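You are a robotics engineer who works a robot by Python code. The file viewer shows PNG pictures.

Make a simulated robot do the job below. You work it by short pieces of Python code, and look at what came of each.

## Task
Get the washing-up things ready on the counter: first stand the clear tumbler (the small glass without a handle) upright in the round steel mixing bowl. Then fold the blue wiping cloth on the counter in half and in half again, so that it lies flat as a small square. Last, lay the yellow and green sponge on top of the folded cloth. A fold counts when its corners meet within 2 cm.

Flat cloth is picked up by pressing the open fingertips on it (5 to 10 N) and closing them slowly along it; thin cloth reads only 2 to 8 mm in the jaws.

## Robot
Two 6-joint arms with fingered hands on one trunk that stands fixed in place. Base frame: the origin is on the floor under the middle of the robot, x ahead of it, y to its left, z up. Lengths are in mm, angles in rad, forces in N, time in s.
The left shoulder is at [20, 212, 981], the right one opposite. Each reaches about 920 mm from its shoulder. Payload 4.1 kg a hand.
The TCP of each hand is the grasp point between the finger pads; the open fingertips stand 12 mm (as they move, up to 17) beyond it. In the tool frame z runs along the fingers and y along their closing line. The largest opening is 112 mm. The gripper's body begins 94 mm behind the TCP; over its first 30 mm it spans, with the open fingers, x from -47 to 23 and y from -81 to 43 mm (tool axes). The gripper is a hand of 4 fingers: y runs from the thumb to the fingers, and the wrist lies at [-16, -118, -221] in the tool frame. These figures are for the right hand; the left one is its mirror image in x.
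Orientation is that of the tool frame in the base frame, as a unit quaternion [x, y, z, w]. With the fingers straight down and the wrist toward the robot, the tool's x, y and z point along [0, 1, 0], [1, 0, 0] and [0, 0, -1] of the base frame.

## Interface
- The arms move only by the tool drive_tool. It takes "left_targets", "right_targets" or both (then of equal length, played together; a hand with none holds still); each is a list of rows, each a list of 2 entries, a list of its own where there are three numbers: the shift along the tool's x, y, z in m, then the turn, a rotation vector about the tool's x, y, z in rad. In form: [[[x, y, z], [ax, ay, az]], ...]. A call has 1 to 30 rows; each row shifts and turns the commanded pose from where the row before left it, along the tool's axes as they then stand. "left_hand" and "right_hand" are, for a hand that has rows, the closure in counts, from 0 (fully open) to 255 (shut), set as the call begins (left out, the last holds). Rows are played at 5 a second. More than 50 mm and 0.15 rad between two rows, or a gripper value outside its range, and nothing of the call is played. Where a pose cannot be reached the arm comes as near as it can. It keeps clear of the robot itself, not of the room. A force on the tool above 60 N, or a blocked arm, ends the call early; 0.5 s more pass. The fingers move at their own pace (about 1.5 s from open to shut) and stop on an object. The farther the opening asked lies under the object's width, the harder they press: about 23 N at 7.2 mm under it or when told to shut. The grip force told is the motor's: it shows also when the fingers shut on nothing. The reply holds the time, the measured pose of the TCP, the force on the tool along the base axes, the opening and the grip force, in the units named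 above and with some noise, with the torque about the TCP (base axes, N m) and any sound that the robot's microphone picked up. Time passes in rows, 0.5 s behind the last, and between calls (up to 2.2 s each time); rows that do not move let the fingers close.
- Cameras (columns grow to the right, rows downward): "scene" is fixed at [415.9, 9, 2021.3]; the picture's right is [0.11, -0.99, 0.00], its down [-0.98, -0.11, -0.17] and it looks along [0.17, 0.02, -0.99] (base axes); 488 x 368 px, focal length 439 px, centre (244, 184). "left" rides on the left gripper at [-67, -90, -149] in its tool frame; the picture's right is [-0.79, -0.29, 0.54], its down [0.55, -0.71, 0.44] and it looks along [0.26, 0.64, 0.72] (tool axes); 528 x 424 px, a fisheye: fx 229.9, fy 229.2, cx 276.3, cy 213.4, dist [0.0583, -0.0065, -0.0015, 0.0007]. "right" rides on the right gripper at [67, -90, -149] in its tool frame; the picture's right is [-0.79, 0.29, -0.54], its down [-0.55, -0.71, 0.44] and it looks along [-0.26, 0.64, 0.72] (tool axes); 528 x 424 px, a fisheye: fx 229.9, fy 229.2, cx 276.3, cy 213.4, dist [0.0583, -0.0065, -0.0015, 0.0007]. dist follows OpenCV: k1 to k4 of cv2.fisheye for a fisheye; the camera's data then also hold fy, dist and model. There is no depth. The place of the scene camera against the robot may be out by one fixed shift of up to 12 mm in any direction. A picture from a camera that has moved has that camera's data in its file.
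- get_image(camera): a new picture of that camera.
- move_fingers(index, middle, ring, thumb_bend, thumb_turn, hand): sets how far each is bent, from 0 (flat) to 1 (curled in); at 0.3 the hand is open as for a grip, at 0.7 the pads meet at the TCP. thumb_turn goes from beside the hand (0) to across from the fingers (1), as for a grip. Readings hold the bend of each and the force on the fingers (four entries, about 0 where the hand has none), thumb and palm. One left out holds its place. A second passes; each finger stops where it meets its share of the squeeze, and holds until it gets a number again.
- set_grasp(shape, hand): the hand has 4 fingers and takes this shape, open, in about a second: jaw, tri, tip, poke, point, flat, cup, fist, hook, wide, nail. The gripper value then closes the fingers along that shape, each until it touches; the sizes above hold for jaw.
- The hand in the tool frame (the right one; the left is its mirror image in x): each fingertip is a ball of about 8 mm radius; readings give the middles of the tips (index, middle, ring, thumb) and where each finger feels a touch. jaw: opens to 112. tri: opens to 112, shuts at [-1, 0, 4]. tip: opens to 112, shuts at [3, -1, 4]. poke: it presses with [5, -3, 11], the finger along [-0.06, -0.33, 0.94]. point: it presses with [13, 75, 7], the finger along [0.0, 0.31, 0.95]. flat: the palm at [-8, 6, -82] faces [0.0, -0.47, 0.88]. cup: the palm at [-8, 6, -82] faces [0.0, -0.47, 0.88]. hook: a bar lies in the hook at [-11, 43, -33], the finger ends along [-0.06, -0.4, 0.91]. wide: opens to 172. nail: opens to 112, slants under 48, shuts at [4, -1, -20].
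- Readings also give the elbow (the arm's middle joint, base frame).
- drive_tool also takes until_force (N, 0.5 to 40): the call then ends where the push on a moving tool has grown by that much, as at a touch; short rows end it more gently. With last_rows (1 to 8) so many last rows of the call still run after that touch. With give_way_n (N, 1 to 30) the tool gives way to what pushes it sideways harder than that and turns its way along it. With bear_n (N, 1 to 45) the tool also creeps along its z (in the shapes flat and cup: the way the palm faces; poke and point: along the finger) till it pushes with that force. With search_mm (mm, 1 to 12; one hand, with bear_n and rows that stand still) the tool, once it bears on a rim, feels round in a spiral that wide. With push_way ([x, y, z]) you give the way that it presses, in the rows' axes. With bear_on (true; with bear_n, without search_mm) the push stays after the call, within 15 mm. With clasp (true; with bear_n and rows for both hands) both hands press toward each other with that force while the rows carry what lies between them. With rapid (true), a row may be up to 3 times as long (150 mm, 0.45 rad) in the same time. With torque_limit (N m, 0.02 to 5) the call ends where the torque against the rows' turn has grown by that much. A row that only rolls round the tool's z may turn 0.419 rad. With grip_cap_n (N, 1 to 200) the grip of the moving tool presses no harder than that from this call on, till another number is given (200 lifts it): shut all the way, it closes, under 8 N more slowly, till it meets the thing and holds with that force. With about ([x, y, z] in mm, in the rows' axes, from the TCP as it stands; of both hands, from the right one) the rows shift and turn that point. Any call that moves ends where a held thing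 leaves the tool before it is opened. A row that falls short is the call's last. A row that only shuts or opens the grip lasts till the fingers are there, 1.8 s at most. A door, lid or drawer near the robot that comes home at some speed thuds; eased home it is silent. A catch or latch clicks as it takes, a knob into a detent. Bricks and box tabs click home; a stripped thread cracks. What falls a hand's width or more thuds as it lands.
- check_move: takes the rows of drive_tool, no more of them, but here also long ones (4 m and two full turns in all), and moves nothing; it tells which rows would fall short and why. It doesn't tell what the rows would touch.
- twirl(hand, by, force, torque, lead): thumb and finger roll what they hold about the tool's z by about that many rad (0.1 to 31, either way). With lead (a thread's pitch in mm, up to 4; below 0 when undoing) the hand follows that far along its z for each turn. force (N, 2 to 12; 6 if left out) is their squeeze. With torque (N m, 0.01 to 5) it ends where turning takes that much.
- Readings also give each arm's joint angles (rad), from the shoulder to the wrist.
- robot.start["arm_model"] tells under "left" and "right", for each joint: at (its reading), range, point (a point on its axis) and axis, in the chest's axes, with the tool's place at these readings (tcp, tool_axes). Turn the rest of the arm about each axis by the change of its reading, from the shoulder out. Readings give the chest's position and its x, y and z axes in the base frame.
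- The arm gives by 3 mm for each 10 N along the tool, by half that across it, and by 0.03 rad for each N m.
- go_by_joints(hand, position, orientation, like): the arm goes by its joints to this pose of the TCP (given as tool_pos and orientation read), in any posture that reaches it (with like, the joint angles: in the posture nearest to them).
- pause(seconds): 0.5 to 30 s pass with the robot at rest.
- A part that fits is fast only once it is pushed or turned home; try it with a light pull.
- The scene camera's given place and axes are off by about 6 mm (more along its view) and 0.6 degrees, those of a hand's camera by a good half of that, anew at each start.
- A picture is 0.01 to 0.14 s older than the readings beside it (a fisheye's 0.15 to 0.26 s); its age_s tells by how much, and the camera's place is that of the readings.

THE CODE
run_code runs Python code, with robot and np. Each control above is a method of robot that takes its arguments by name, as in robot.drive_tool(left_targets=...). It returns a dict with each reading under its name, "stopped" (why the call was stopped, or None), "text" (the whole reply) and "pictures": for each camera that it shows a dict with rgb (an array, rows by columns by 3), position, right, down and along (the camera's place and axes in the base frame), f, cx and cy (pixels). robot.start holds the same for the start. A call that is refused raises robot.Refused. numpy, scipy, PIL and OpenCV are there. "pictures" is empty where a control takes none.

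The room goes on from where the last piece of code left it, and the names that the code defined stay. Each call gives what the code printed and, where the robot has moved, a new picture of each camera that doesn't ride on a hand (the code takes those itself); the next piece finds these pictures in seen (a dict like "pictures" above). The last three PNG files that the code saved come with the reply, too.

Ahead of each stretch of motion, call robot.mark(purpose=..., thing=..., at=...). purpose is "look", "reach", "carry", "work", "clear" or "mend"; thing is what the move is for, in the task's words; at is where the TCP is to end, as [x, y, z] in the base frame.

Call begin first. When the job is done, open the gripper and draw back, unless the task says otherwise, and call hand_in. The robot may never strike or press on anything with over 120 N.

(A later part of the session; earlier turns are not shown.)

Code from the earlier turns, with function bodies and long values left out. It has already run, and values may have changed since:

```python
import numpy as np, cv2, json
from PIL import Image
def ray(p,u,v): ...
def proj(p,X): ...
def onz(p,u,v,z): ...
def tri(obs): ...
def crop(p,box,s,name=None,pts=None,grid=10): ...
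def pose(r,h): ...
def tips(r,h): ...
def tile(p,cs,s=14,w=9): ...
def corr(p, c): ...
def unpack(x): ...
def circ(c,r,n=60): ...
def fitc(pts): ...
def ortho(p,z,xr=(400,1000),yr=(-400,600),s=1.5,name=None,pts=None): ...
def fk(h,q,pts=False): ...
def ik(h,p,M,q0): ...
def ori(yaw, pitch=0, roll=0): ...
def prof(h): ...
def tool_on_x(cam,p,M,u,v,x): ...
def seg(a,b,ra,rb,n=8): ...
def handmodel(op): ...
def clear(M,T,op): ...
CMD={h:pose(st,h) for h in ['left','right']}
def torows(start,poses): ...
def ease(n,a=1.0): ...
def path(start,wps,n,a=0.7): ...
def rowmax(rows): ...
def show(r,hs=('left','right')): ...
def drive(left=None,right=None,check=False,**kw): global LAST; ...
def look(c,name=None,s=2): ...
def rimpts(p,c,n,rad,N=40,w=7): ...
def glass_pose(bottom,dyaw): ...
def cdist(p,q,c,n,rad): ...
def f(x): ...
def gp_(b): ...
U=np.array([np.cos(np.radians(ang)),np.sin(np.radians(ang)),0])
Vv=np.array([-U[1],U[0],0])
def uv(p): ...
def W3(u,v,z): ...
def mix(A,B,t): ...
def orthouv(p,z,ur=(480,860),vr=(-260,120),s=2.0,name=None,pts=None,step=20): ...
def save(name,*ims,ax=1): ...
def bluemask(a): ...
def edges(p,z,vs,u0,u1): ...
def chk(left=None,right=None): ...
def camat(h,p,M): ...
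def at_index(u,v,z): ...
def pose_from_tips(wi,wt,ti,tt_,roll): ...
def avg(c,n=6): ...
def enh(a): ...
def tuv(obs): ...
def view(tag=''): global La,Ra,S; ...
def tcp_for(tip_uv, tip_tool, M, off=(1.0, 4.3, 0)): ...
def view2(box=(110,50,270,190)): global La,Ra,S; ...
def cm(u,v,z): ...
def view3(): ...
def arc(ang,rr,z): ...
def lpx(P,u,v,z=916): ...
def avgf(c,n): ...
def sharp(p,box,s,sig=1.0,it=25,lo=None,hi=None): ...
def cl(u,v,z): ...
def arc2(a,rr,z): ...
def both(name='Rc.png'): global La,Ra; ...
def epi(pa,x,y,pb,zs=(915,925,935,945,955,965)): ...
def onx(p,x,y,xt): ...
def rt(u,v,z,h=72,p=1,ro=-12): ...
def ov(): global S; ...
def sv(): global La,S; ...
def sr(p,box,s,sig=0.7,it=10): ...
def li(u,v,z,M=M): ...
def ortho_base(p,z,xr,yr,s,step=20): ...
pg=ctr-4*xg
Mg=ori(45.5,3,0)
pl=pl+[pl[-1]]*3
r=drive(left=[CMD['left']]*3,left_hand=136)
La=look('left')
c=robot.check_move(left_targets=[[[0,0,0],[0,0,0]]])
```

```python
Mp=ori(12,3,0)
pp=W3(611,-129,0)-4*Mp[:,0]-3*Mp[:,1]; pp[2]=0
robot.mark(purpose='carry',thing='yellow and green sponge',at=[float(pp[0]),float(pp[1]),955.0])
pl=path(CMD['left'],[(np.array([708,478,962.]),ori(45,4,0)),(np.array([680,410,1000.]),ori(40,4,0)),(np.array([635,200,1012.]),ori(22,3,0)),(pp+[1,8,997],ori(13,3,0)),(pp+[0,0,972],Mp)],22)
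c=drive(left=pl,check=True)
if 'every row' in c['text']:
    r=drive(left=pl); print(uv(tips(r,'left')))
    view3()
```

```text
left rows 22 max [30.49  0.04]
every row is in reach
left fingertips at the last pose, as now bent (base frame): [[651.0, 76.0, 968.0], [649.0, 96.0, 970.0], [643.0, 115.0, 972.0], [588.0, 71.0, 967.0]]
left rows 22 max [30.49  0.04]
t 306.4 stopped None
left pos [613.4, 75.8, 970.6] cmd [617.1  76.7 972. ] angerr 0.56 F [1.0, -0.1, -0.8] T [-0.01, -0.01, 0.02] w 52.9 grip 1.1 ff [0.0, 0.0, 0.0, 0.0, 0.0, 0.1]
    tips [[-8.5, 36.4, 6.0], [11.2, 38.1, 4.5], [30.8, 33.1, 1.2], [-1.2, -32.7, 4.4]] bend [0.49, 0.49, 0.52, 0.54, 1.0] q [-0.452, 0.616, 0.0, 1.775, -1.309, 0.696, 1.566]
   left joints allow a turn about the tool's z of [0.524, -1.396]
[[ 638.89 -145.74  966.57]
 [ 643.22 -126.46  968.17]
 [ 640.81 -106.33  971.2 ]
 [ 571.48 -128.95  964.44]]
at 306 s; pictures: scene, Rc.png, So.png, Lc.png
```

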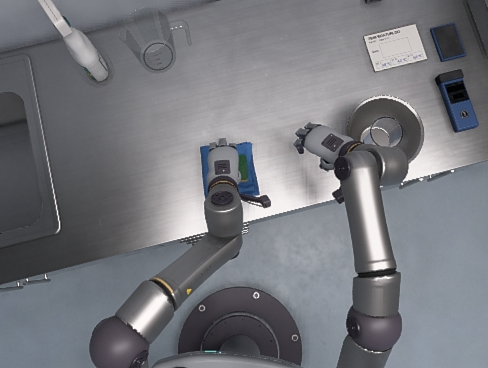

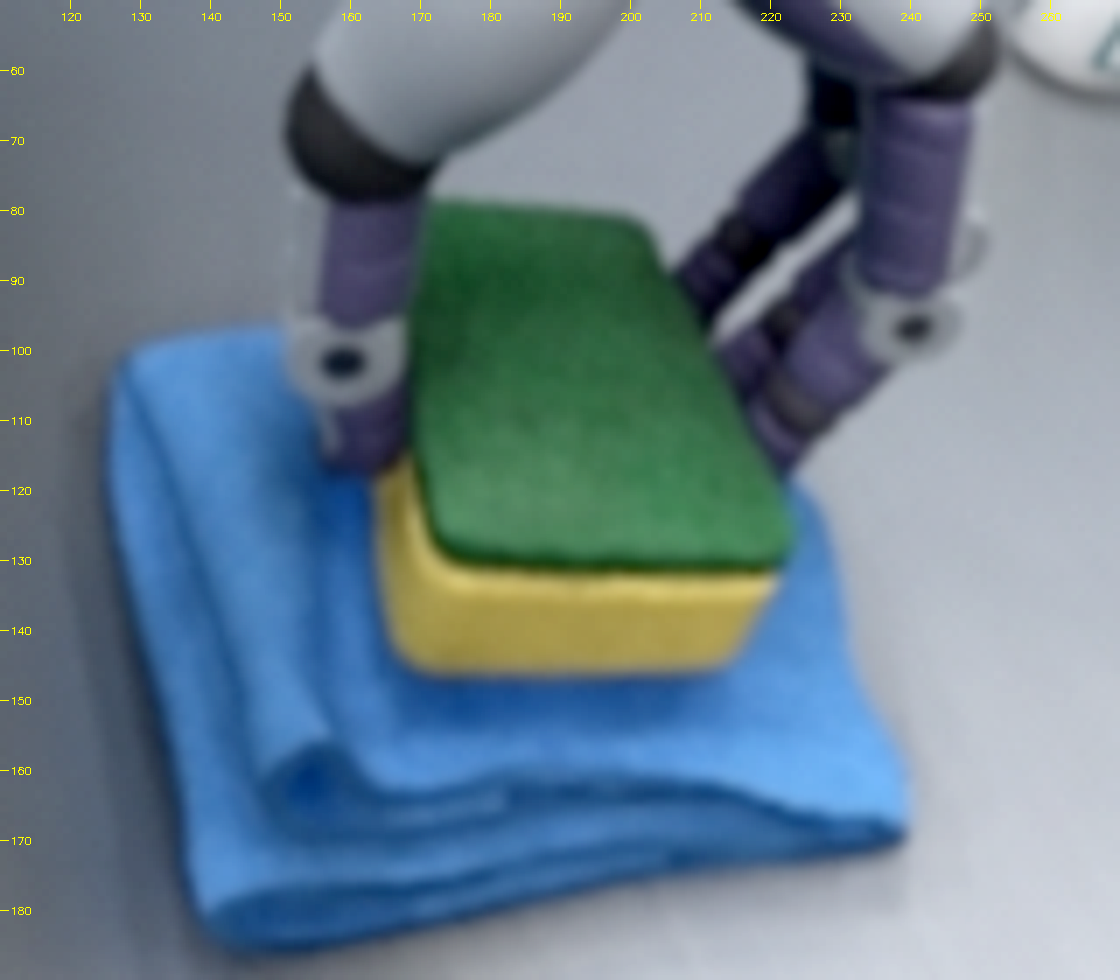

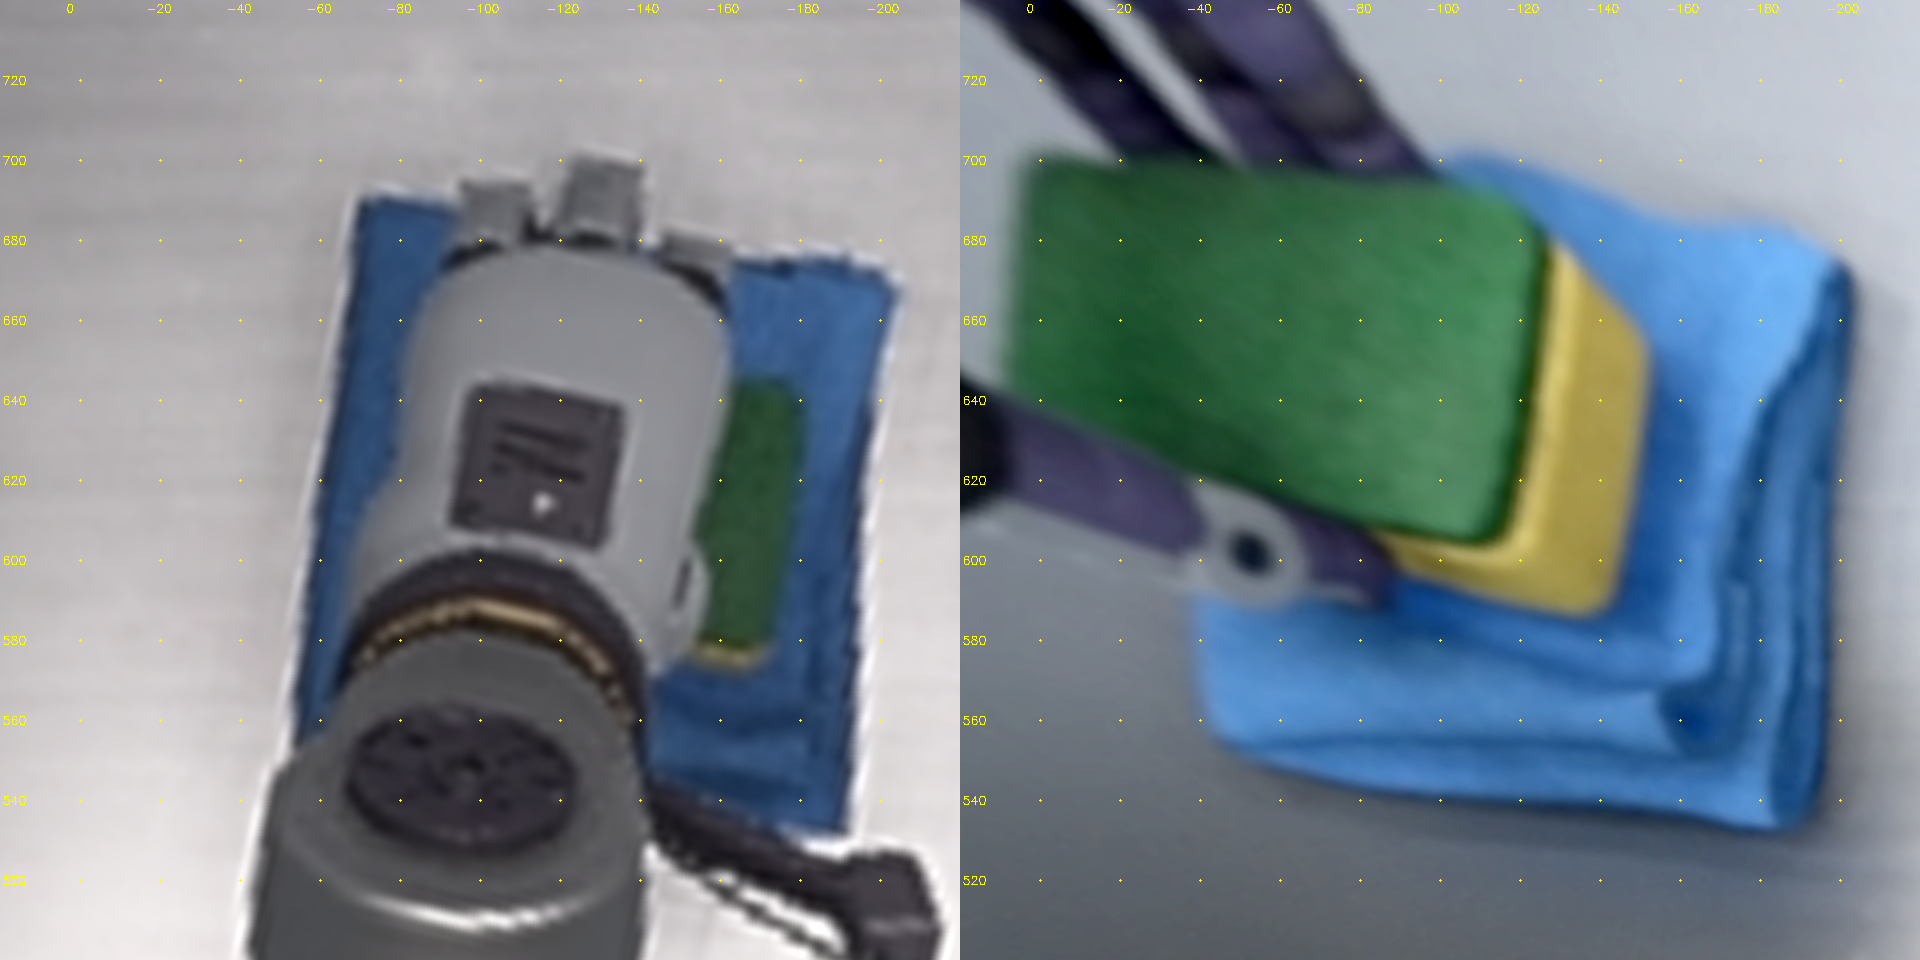

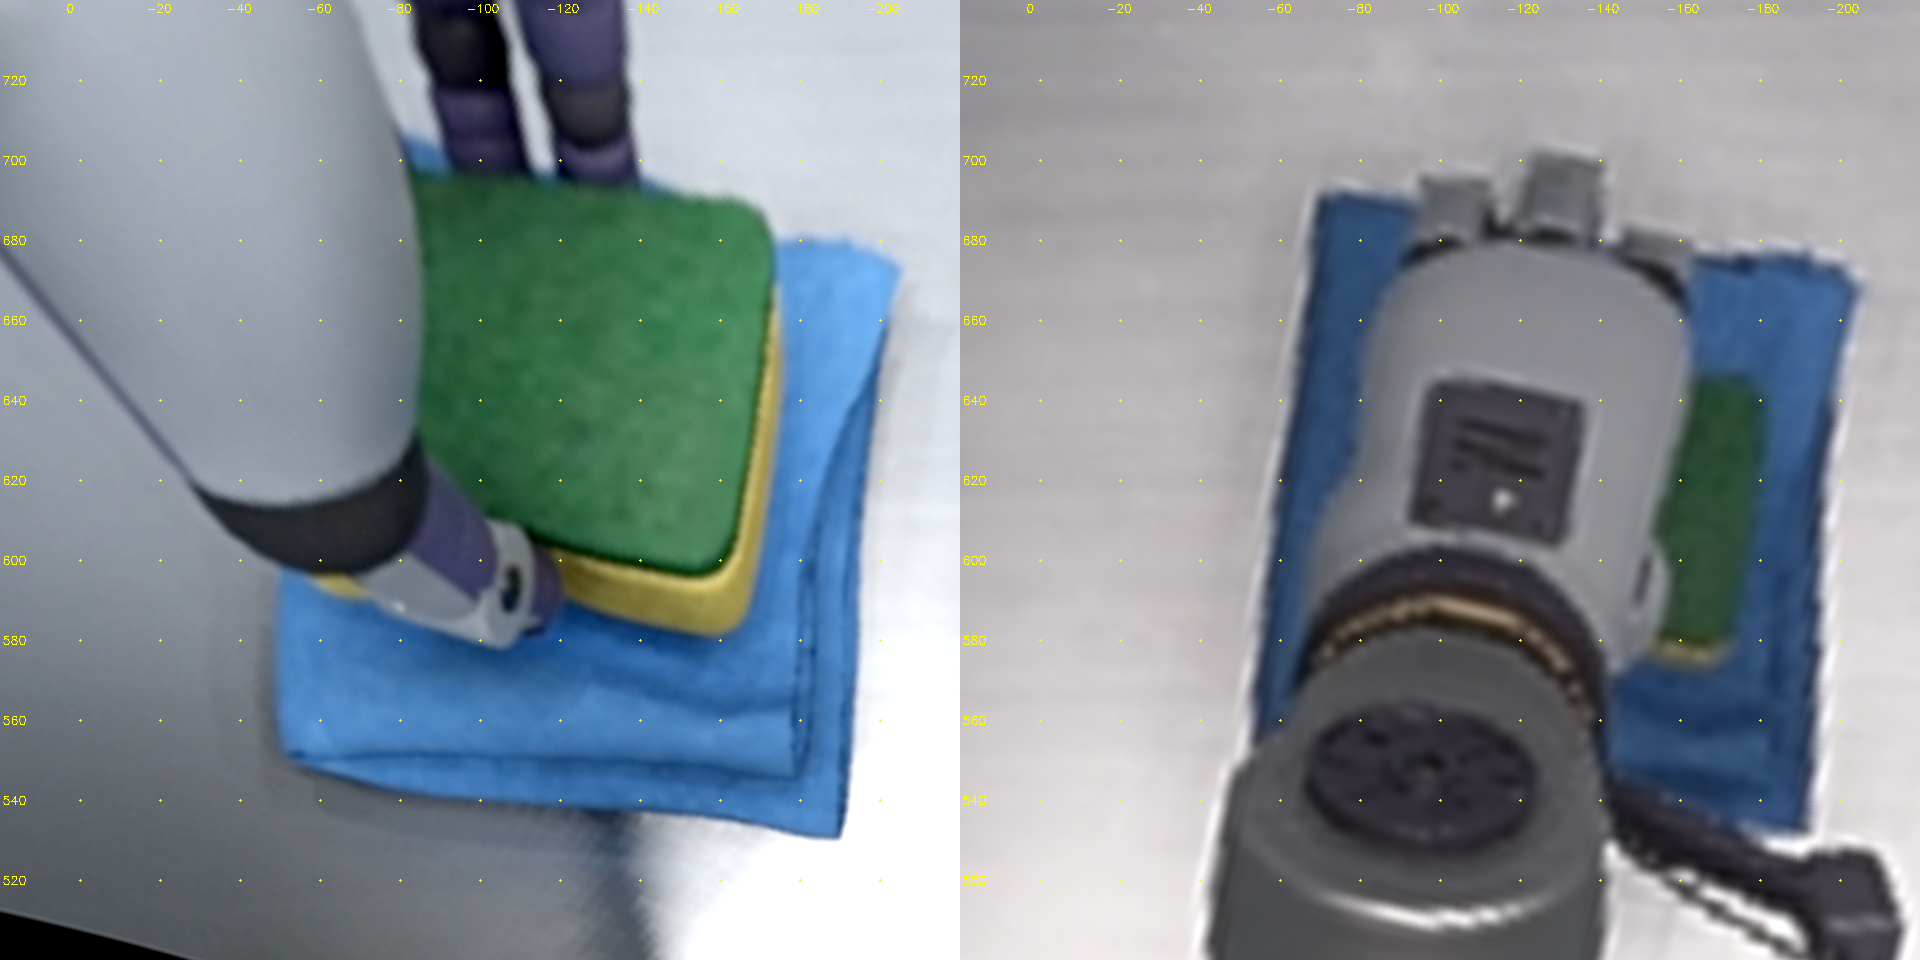

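```python
pp2=pp+7*U-1*Vv
robot.mark(purpose='carry',thing='yellow and green sponge',at=[float(pp2[0]),float(pp2[1]),953.0])
pl=path(CMD['left'],[(pp2+[0,0,968],Mp),(pp2+[0,0,962],Mp),(pp2+[0,0,953.5],Mp)],8)
r=drive(left=pl); print(uv(tips(r,'left')))
view3()
```

```text
left rows 8 max [4.11 0.  ]
t 308.5 stopped None
left pos [622.0, 77.2, 953.0] cmd [624.   78.1 953.5] angerr 0.56 F [-0.7, -0.8, 0.6] T [-0.03, -0.01, 0.01] w 51.6 grip 2.3 ff [0.0, 0.2, 0.0, 0.0, 0.1, 0.0]
    tips [[-9.1, 34.9, 4.1], [11.2, 38.1, 4.5], [30.8, 33.1, 1.2], [-1.1, -30.7, 2.7]] bend [0.5, 0.49, 0.52, 0.54, 1.0] q [-0.422, 0.648, 0.0, 1.782, -1.368, 0.67, 1.616]
   left joints allow a turn about the tool's z of [0.524, -1.396]
[[ 645.8  -147.65  950.79]
 [ 651.8  -127.99  950.57]
 [ 649.39 -107.87  953.6 ]
 [ 581.96 -130.65  948.65]]
at 308 s; pictures: scene, Rc.png, So.png, Lc.png
```

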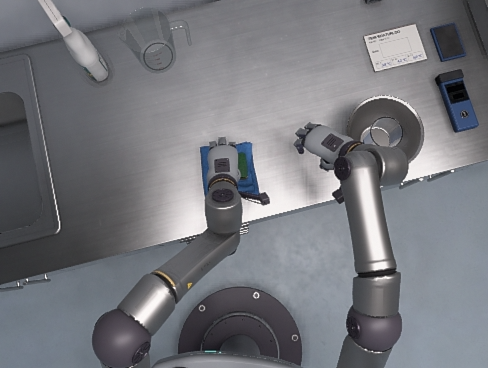

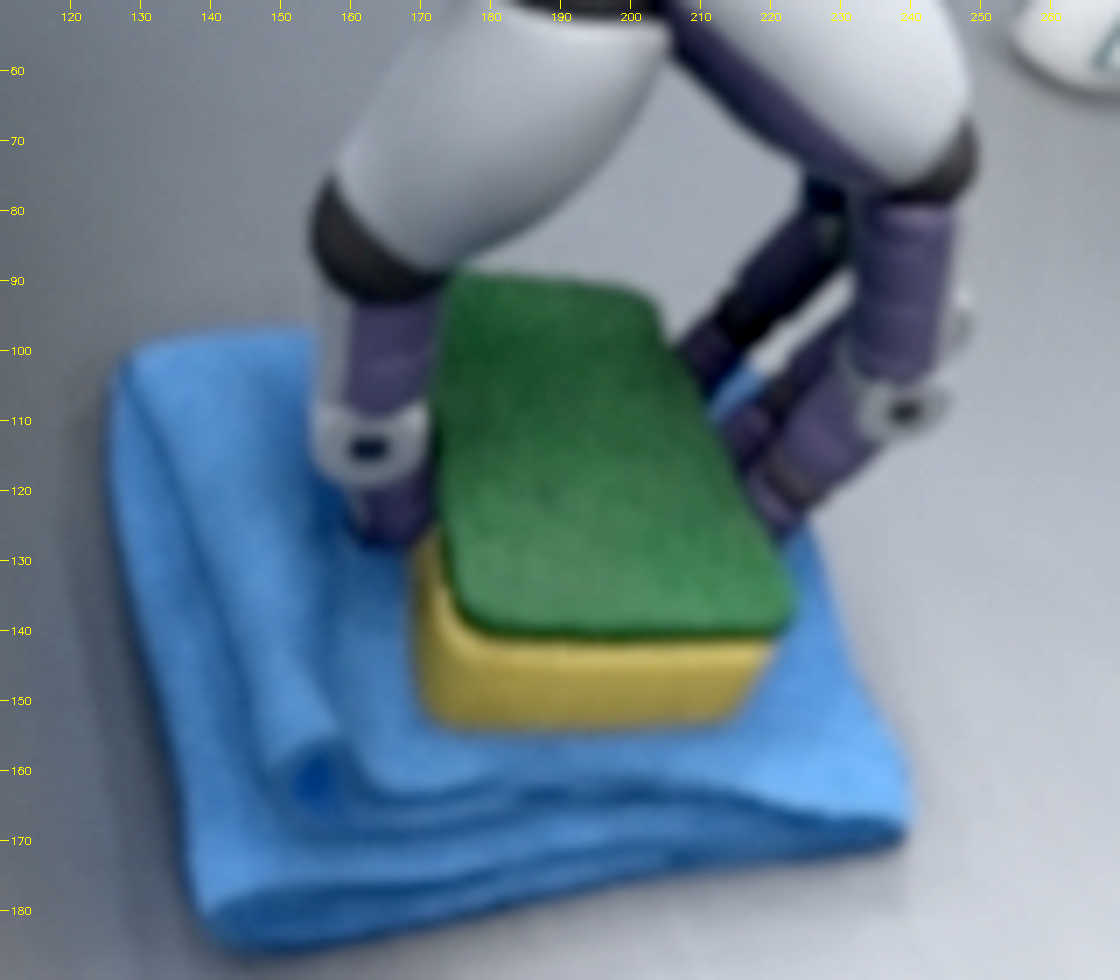

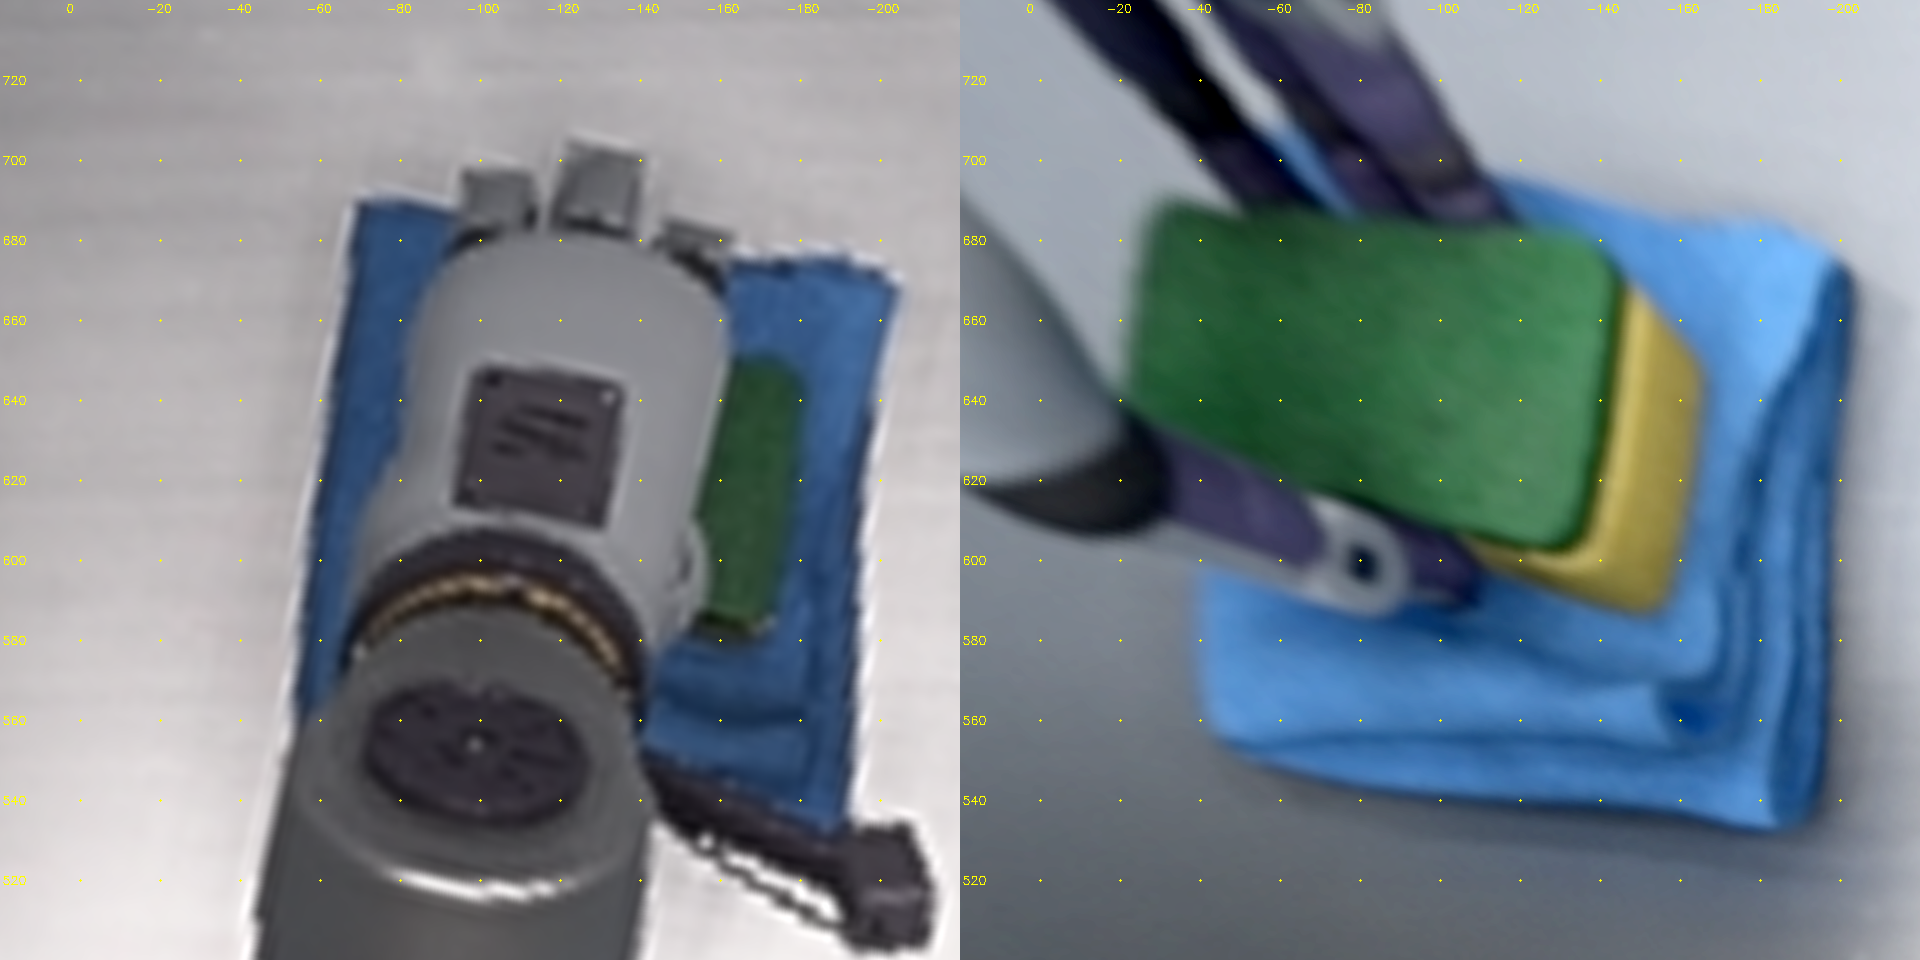

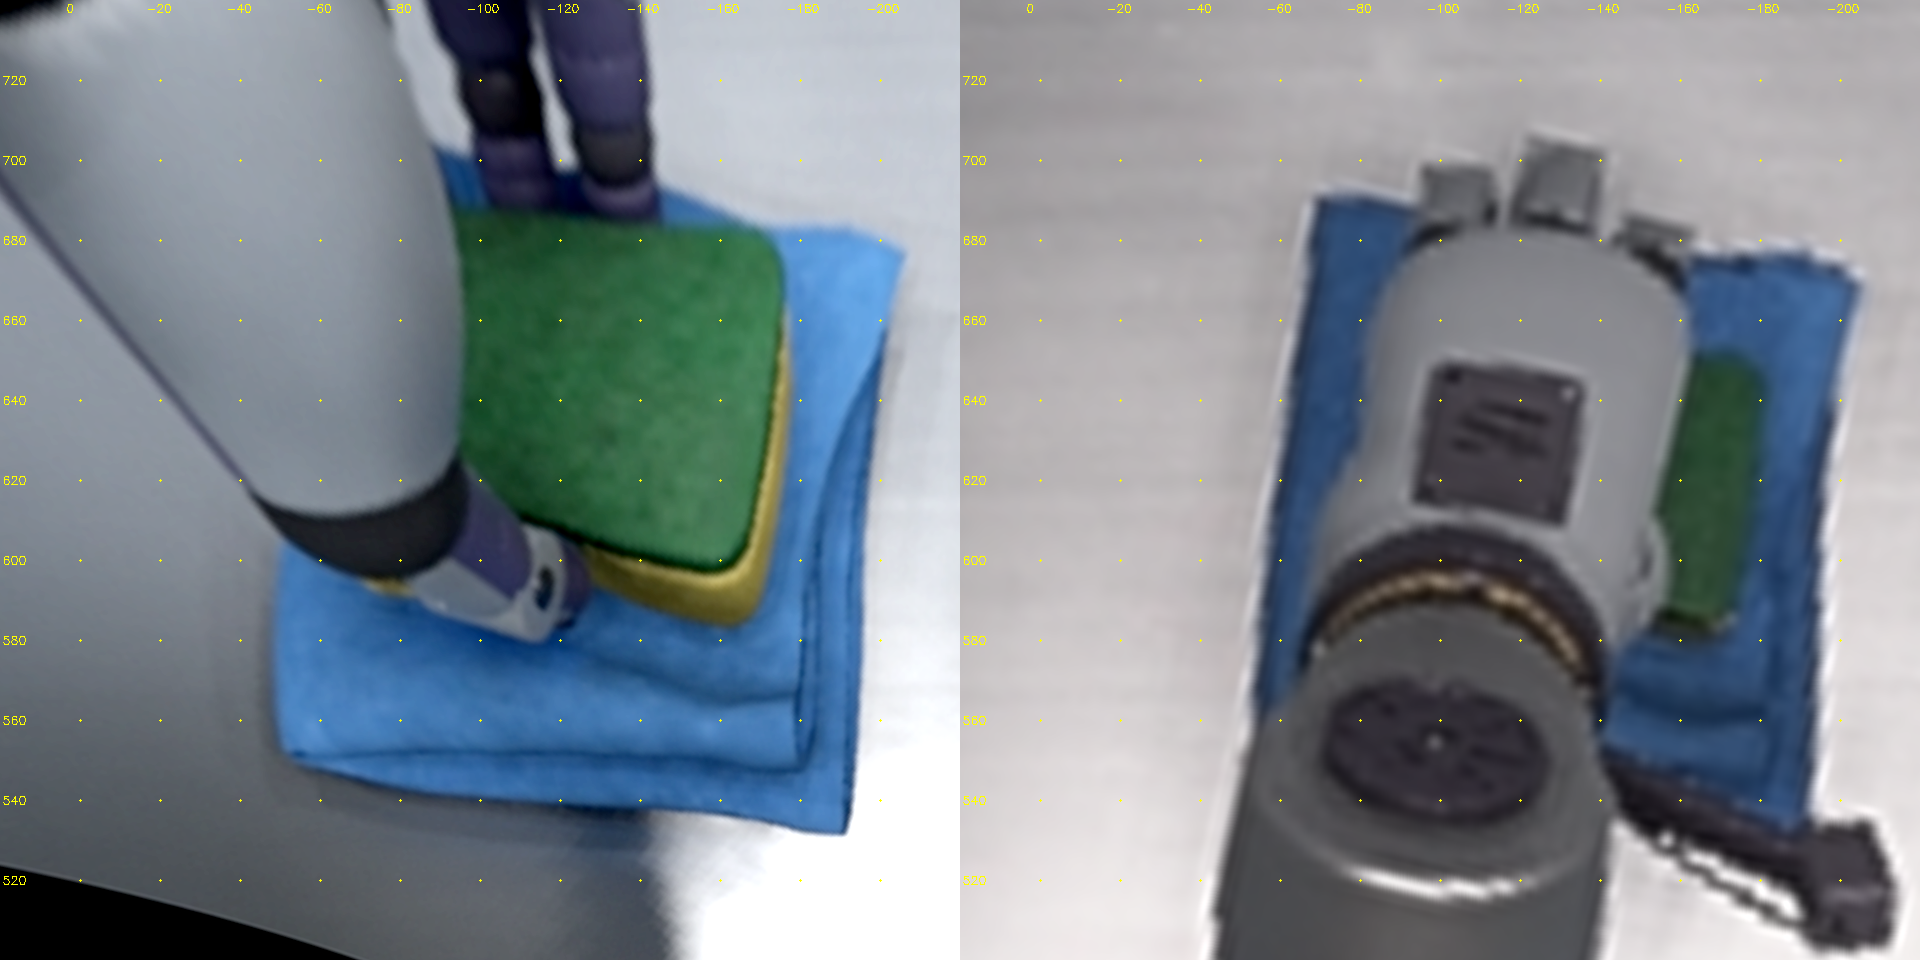

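```python
robot.mark(purpose='clear',thing='yellow and green sponge',at=[float(pp2[0])-8,float(pp2[1])+12,1025.0])
pl=[CMD['left'],(pp2+[0,0,954.5],Mp),(pp2+[0,0,956.5],Mp)]
pl=pl+path(pl[-1],[(pp2+[0,0,985],Mp),(pp2+[-8,12,1025],ori(14,3,0))],8)
r=drive(left=pl,left_hand=72); print(uv(tips(r,'left')))
view3()
```

```text
left rows 11 max [11.99  0.01]
t 311.7 stopped None
left pos [614.5, 90.7, 1024.9] cmd [ 616.    90.1 1025. ] angerr 0.69 F [0.1, -0.2, -1.2] T [0.02, -0.04, -0.01] w 81.2 grip 0.0 ff [0.0, 0.1, 0.0, 0.0, 0.0, 0.1]
    tips [[-10.1, 48.4, 4.8], [11.0, 47.7, 3.5], [32.4, 48.3, 0.7], [-0.1, -49.4, 2.3]] bend [0.41, 0.41, 0.41, 0.41, 0.99] q [-0.485, 0.571, 0.0, 1.655, -1.129, 0.798, 1.381]
   left joints allow a turn about the tool's z of [0.524, -1.222]
[[ 656.98 -133.75 1022.66]
 [ 658.45 -112.69 1023.89]
 [ 661.17  -91.45 1026.67]
 [ 560.79 -113.46 1020.01]]
at 312 s; pictures: scene, Rc.png, So.png, Lc.png
```

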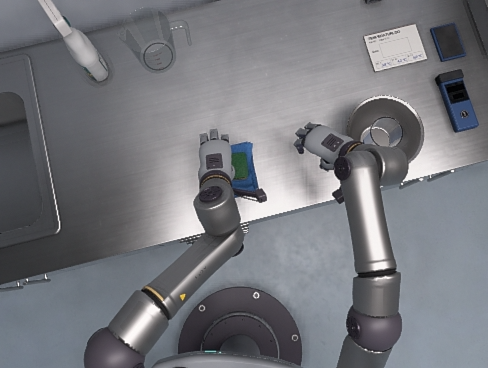

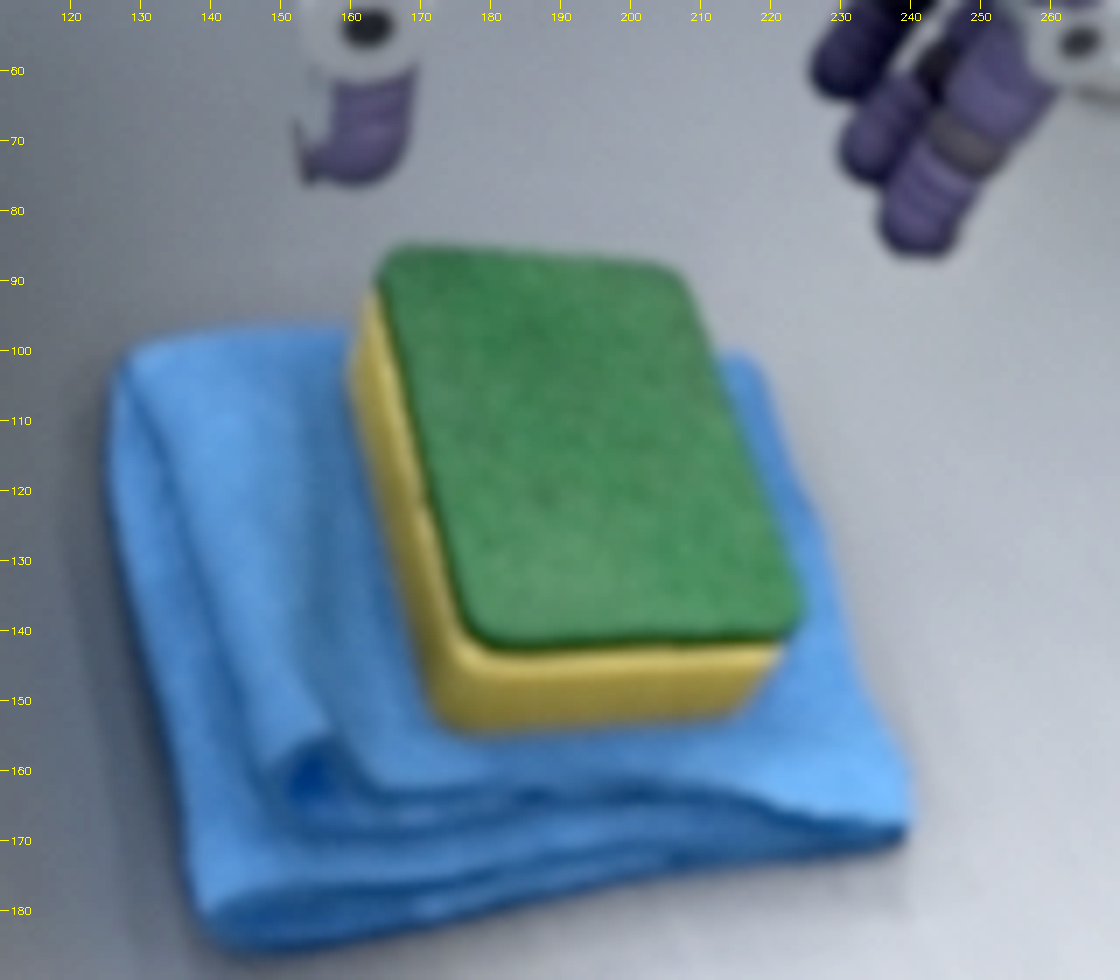

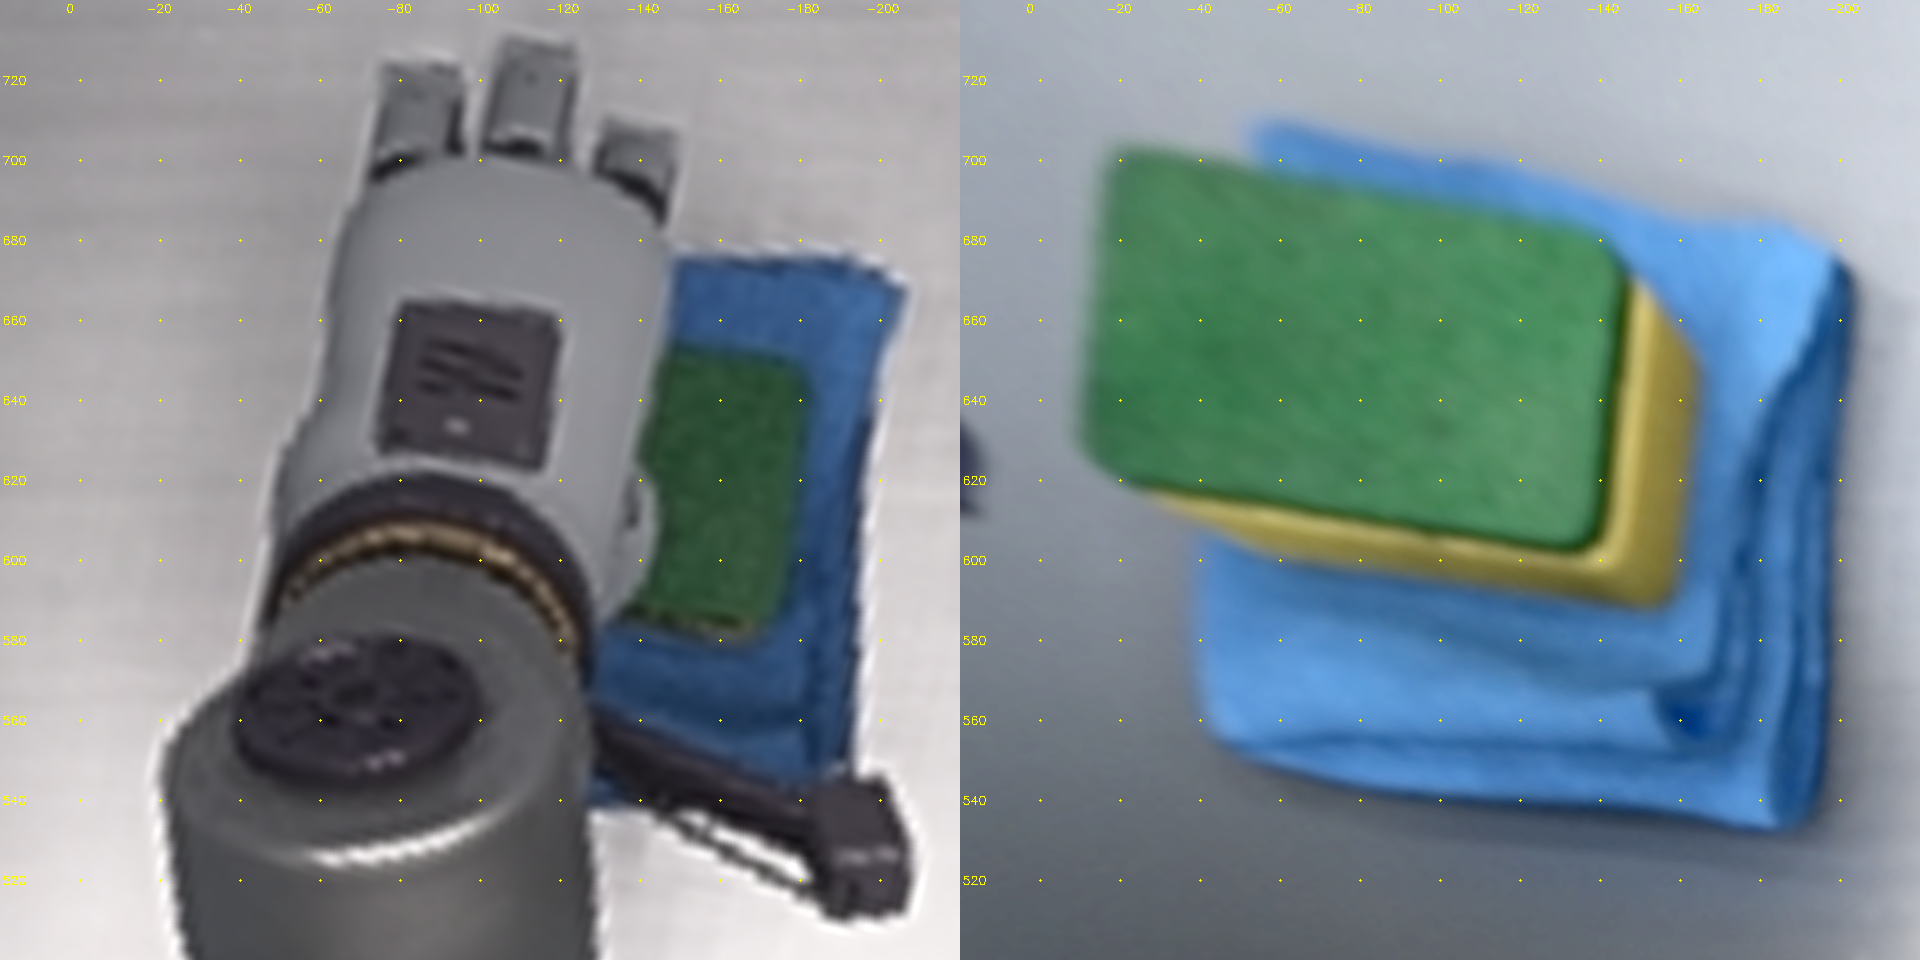

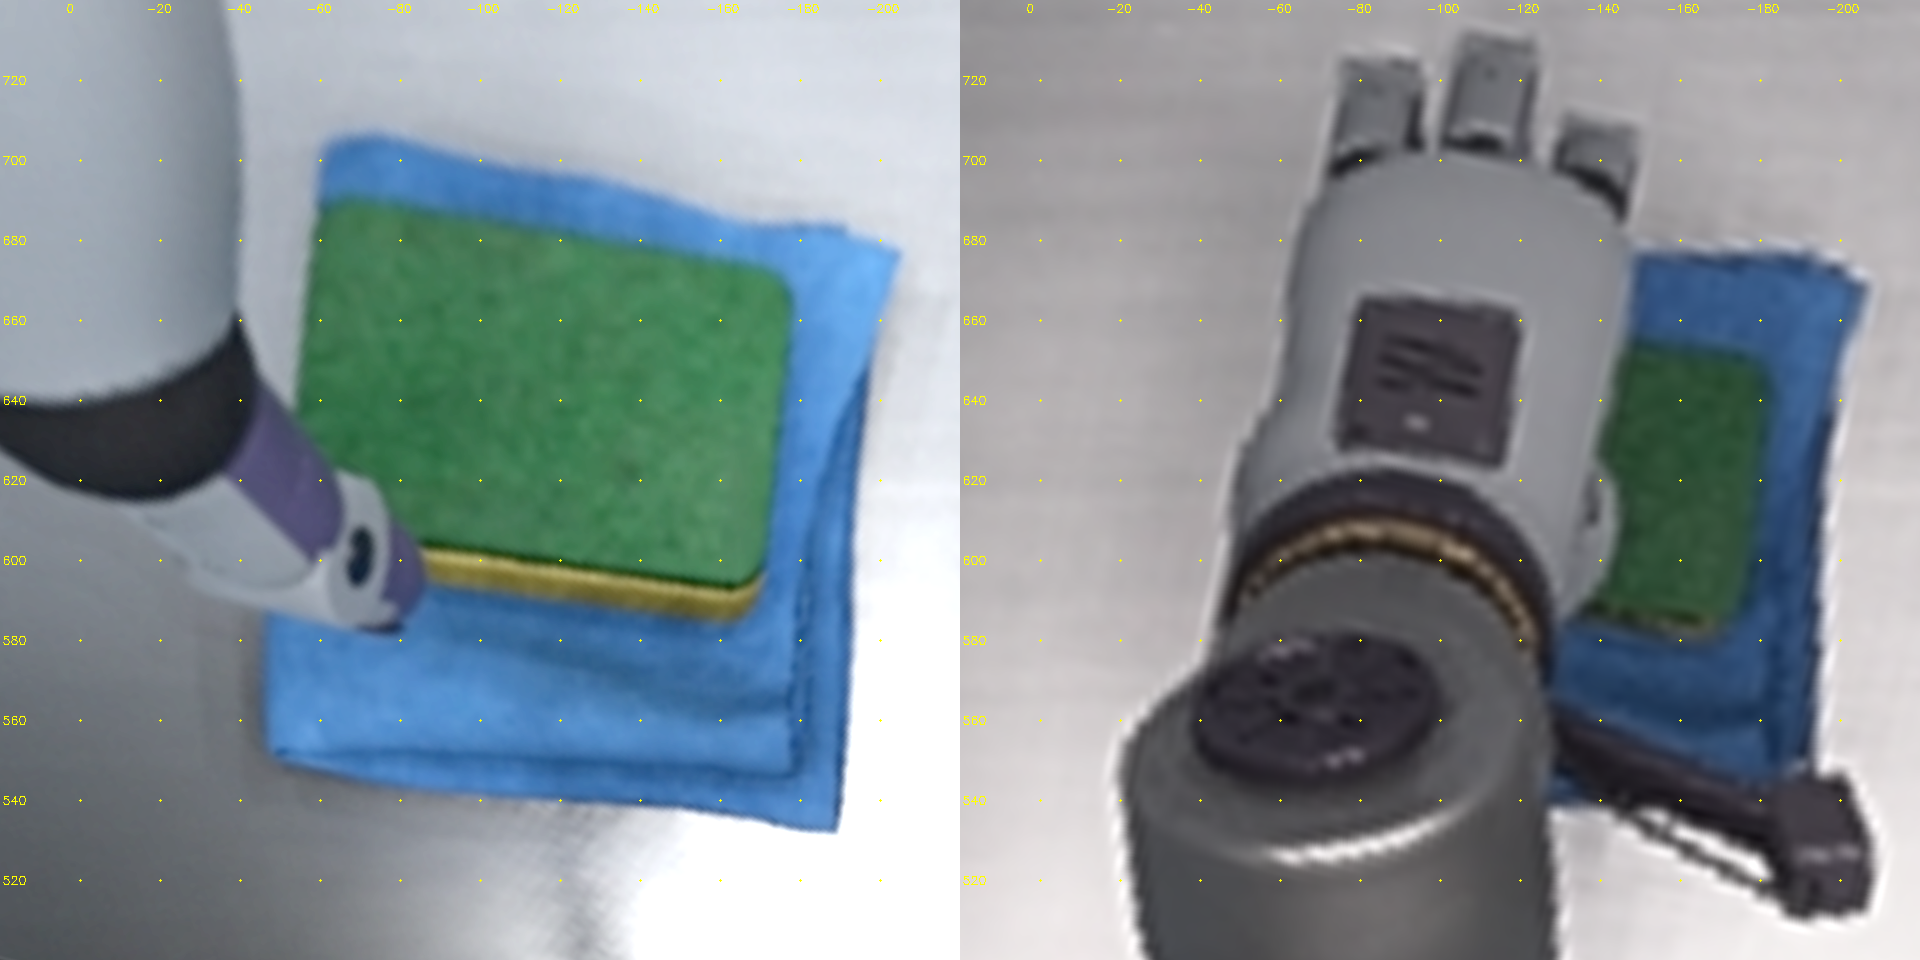

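```python
La=avgf('left',16); Lfin=La
q=proj(La,W3(668,-198,922)); x0,y0=int(q[0])-22,int(q[1])-22
ca=sharp(La,(x0,y0,x0+44,y0+44),20,0.8,hi=215)
pL=np.array([500,260,1070.]); pRr=np.array([520,-200,1080.])
robot.mark(purpose='clear',thing='yellow and green sponge',at=[float(x) for x in pL])
pl=path(CMD['left'],[(np.array([575,150,1052.]),ori(12,6,0)),(pL,ori(8,10,0))],12)
pr=path(CMD['right'],[(np.array([615,-140,1052.]),ori(40,4,0)),(pRr,ori(10,10,0))],12)
c=drive(left=pl,right=pr,check=True)
if 'every row' in c['text']:
    r=drive(left=pl,right=pr,left_hand=0,right_hand=0)
S=avgf('scene',30)
Image.fromarray(ca).save('Lc.png')
Image.fromarray(enh(orthouv(S,920,(510,710),(-230,-30),5,step=10))).save('So.png')
Image.fromarray(crop(S,(335,85,435,185),9)).save('Rc.png')
```

```text
left rows 12 max [24.35  0.02]
right rows 12 max [19.8   0.09]
every row is in reach
left fingertips at the last pose, as now bent (base frame): [[548.0, 258.0, 1073.0], [545.0, 279.0, 1074.0], [542.0, 301.0, 1077.0], [452.0, 255.0, 1058.0]]
right fingertips at the last pose, as now bent (base frame): [[550.0, -186.0, 1077.0], [553.0, -206.0, 1078.0], [556.0, -226.0, 1082.0], [490.0, -206.0, 1068.0]]
left rows 12 max [24.35  0.02]
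right rows 12 max [19.8   0.09]
t 314.5 stopped None
left pos [498.3, 261.8, 1068.5] cmd [ 500.  260. 1070.] angerr 0.55 F [0.3, 0.4, 1.0] T [-0.02, -0.03, 0.0] w 106.7 grip 0.0 ff [0.1, 0.0, 0.1, 0.1, 0.1, 0.0]
    tips [[-11.3, 63.0, 4.2], [10.7, 63.7, 4.0], [34.4, 64.4, 0.2], [0.7, -65.0, 2.0]] bend [0.3, 0.3, 0.3, 0.34, 0.97] q [-0.215, 0.017, 0.0, 2.182, -1.323, 0.506, 1.271]
right pos [520.9, -198.6, 1076.8] cmd [ 520. -200. 1080.] angerr 0.91 F [0.3, 0.5, -0.3] T [0.04, -0.04, 0.02] w 111.8 grip 0.1 ff [0.0, 0.1, 0.1, 0.0, 0.1, 0.0]
    tips [[11.8, 63.0, 4.5], [-11.2, 62.8, 4.3], [-34.3, 64.3, 0.1], [-0.5, -64.1, 1.5]] bend [0.3, 0.3, 0.3, 0.3, 0.97] q [-0.293, 0.099, 0.0, 2.054, -0.977, 0.38, 0.771]
   left joints allow a turn about the tool's z of [0.175, -2.443]
   right joints allow a turn about the tool's z of [2.443, 0.0]
at 314 s; pictures: scene, Lc.png, So.png, Rc.png
```

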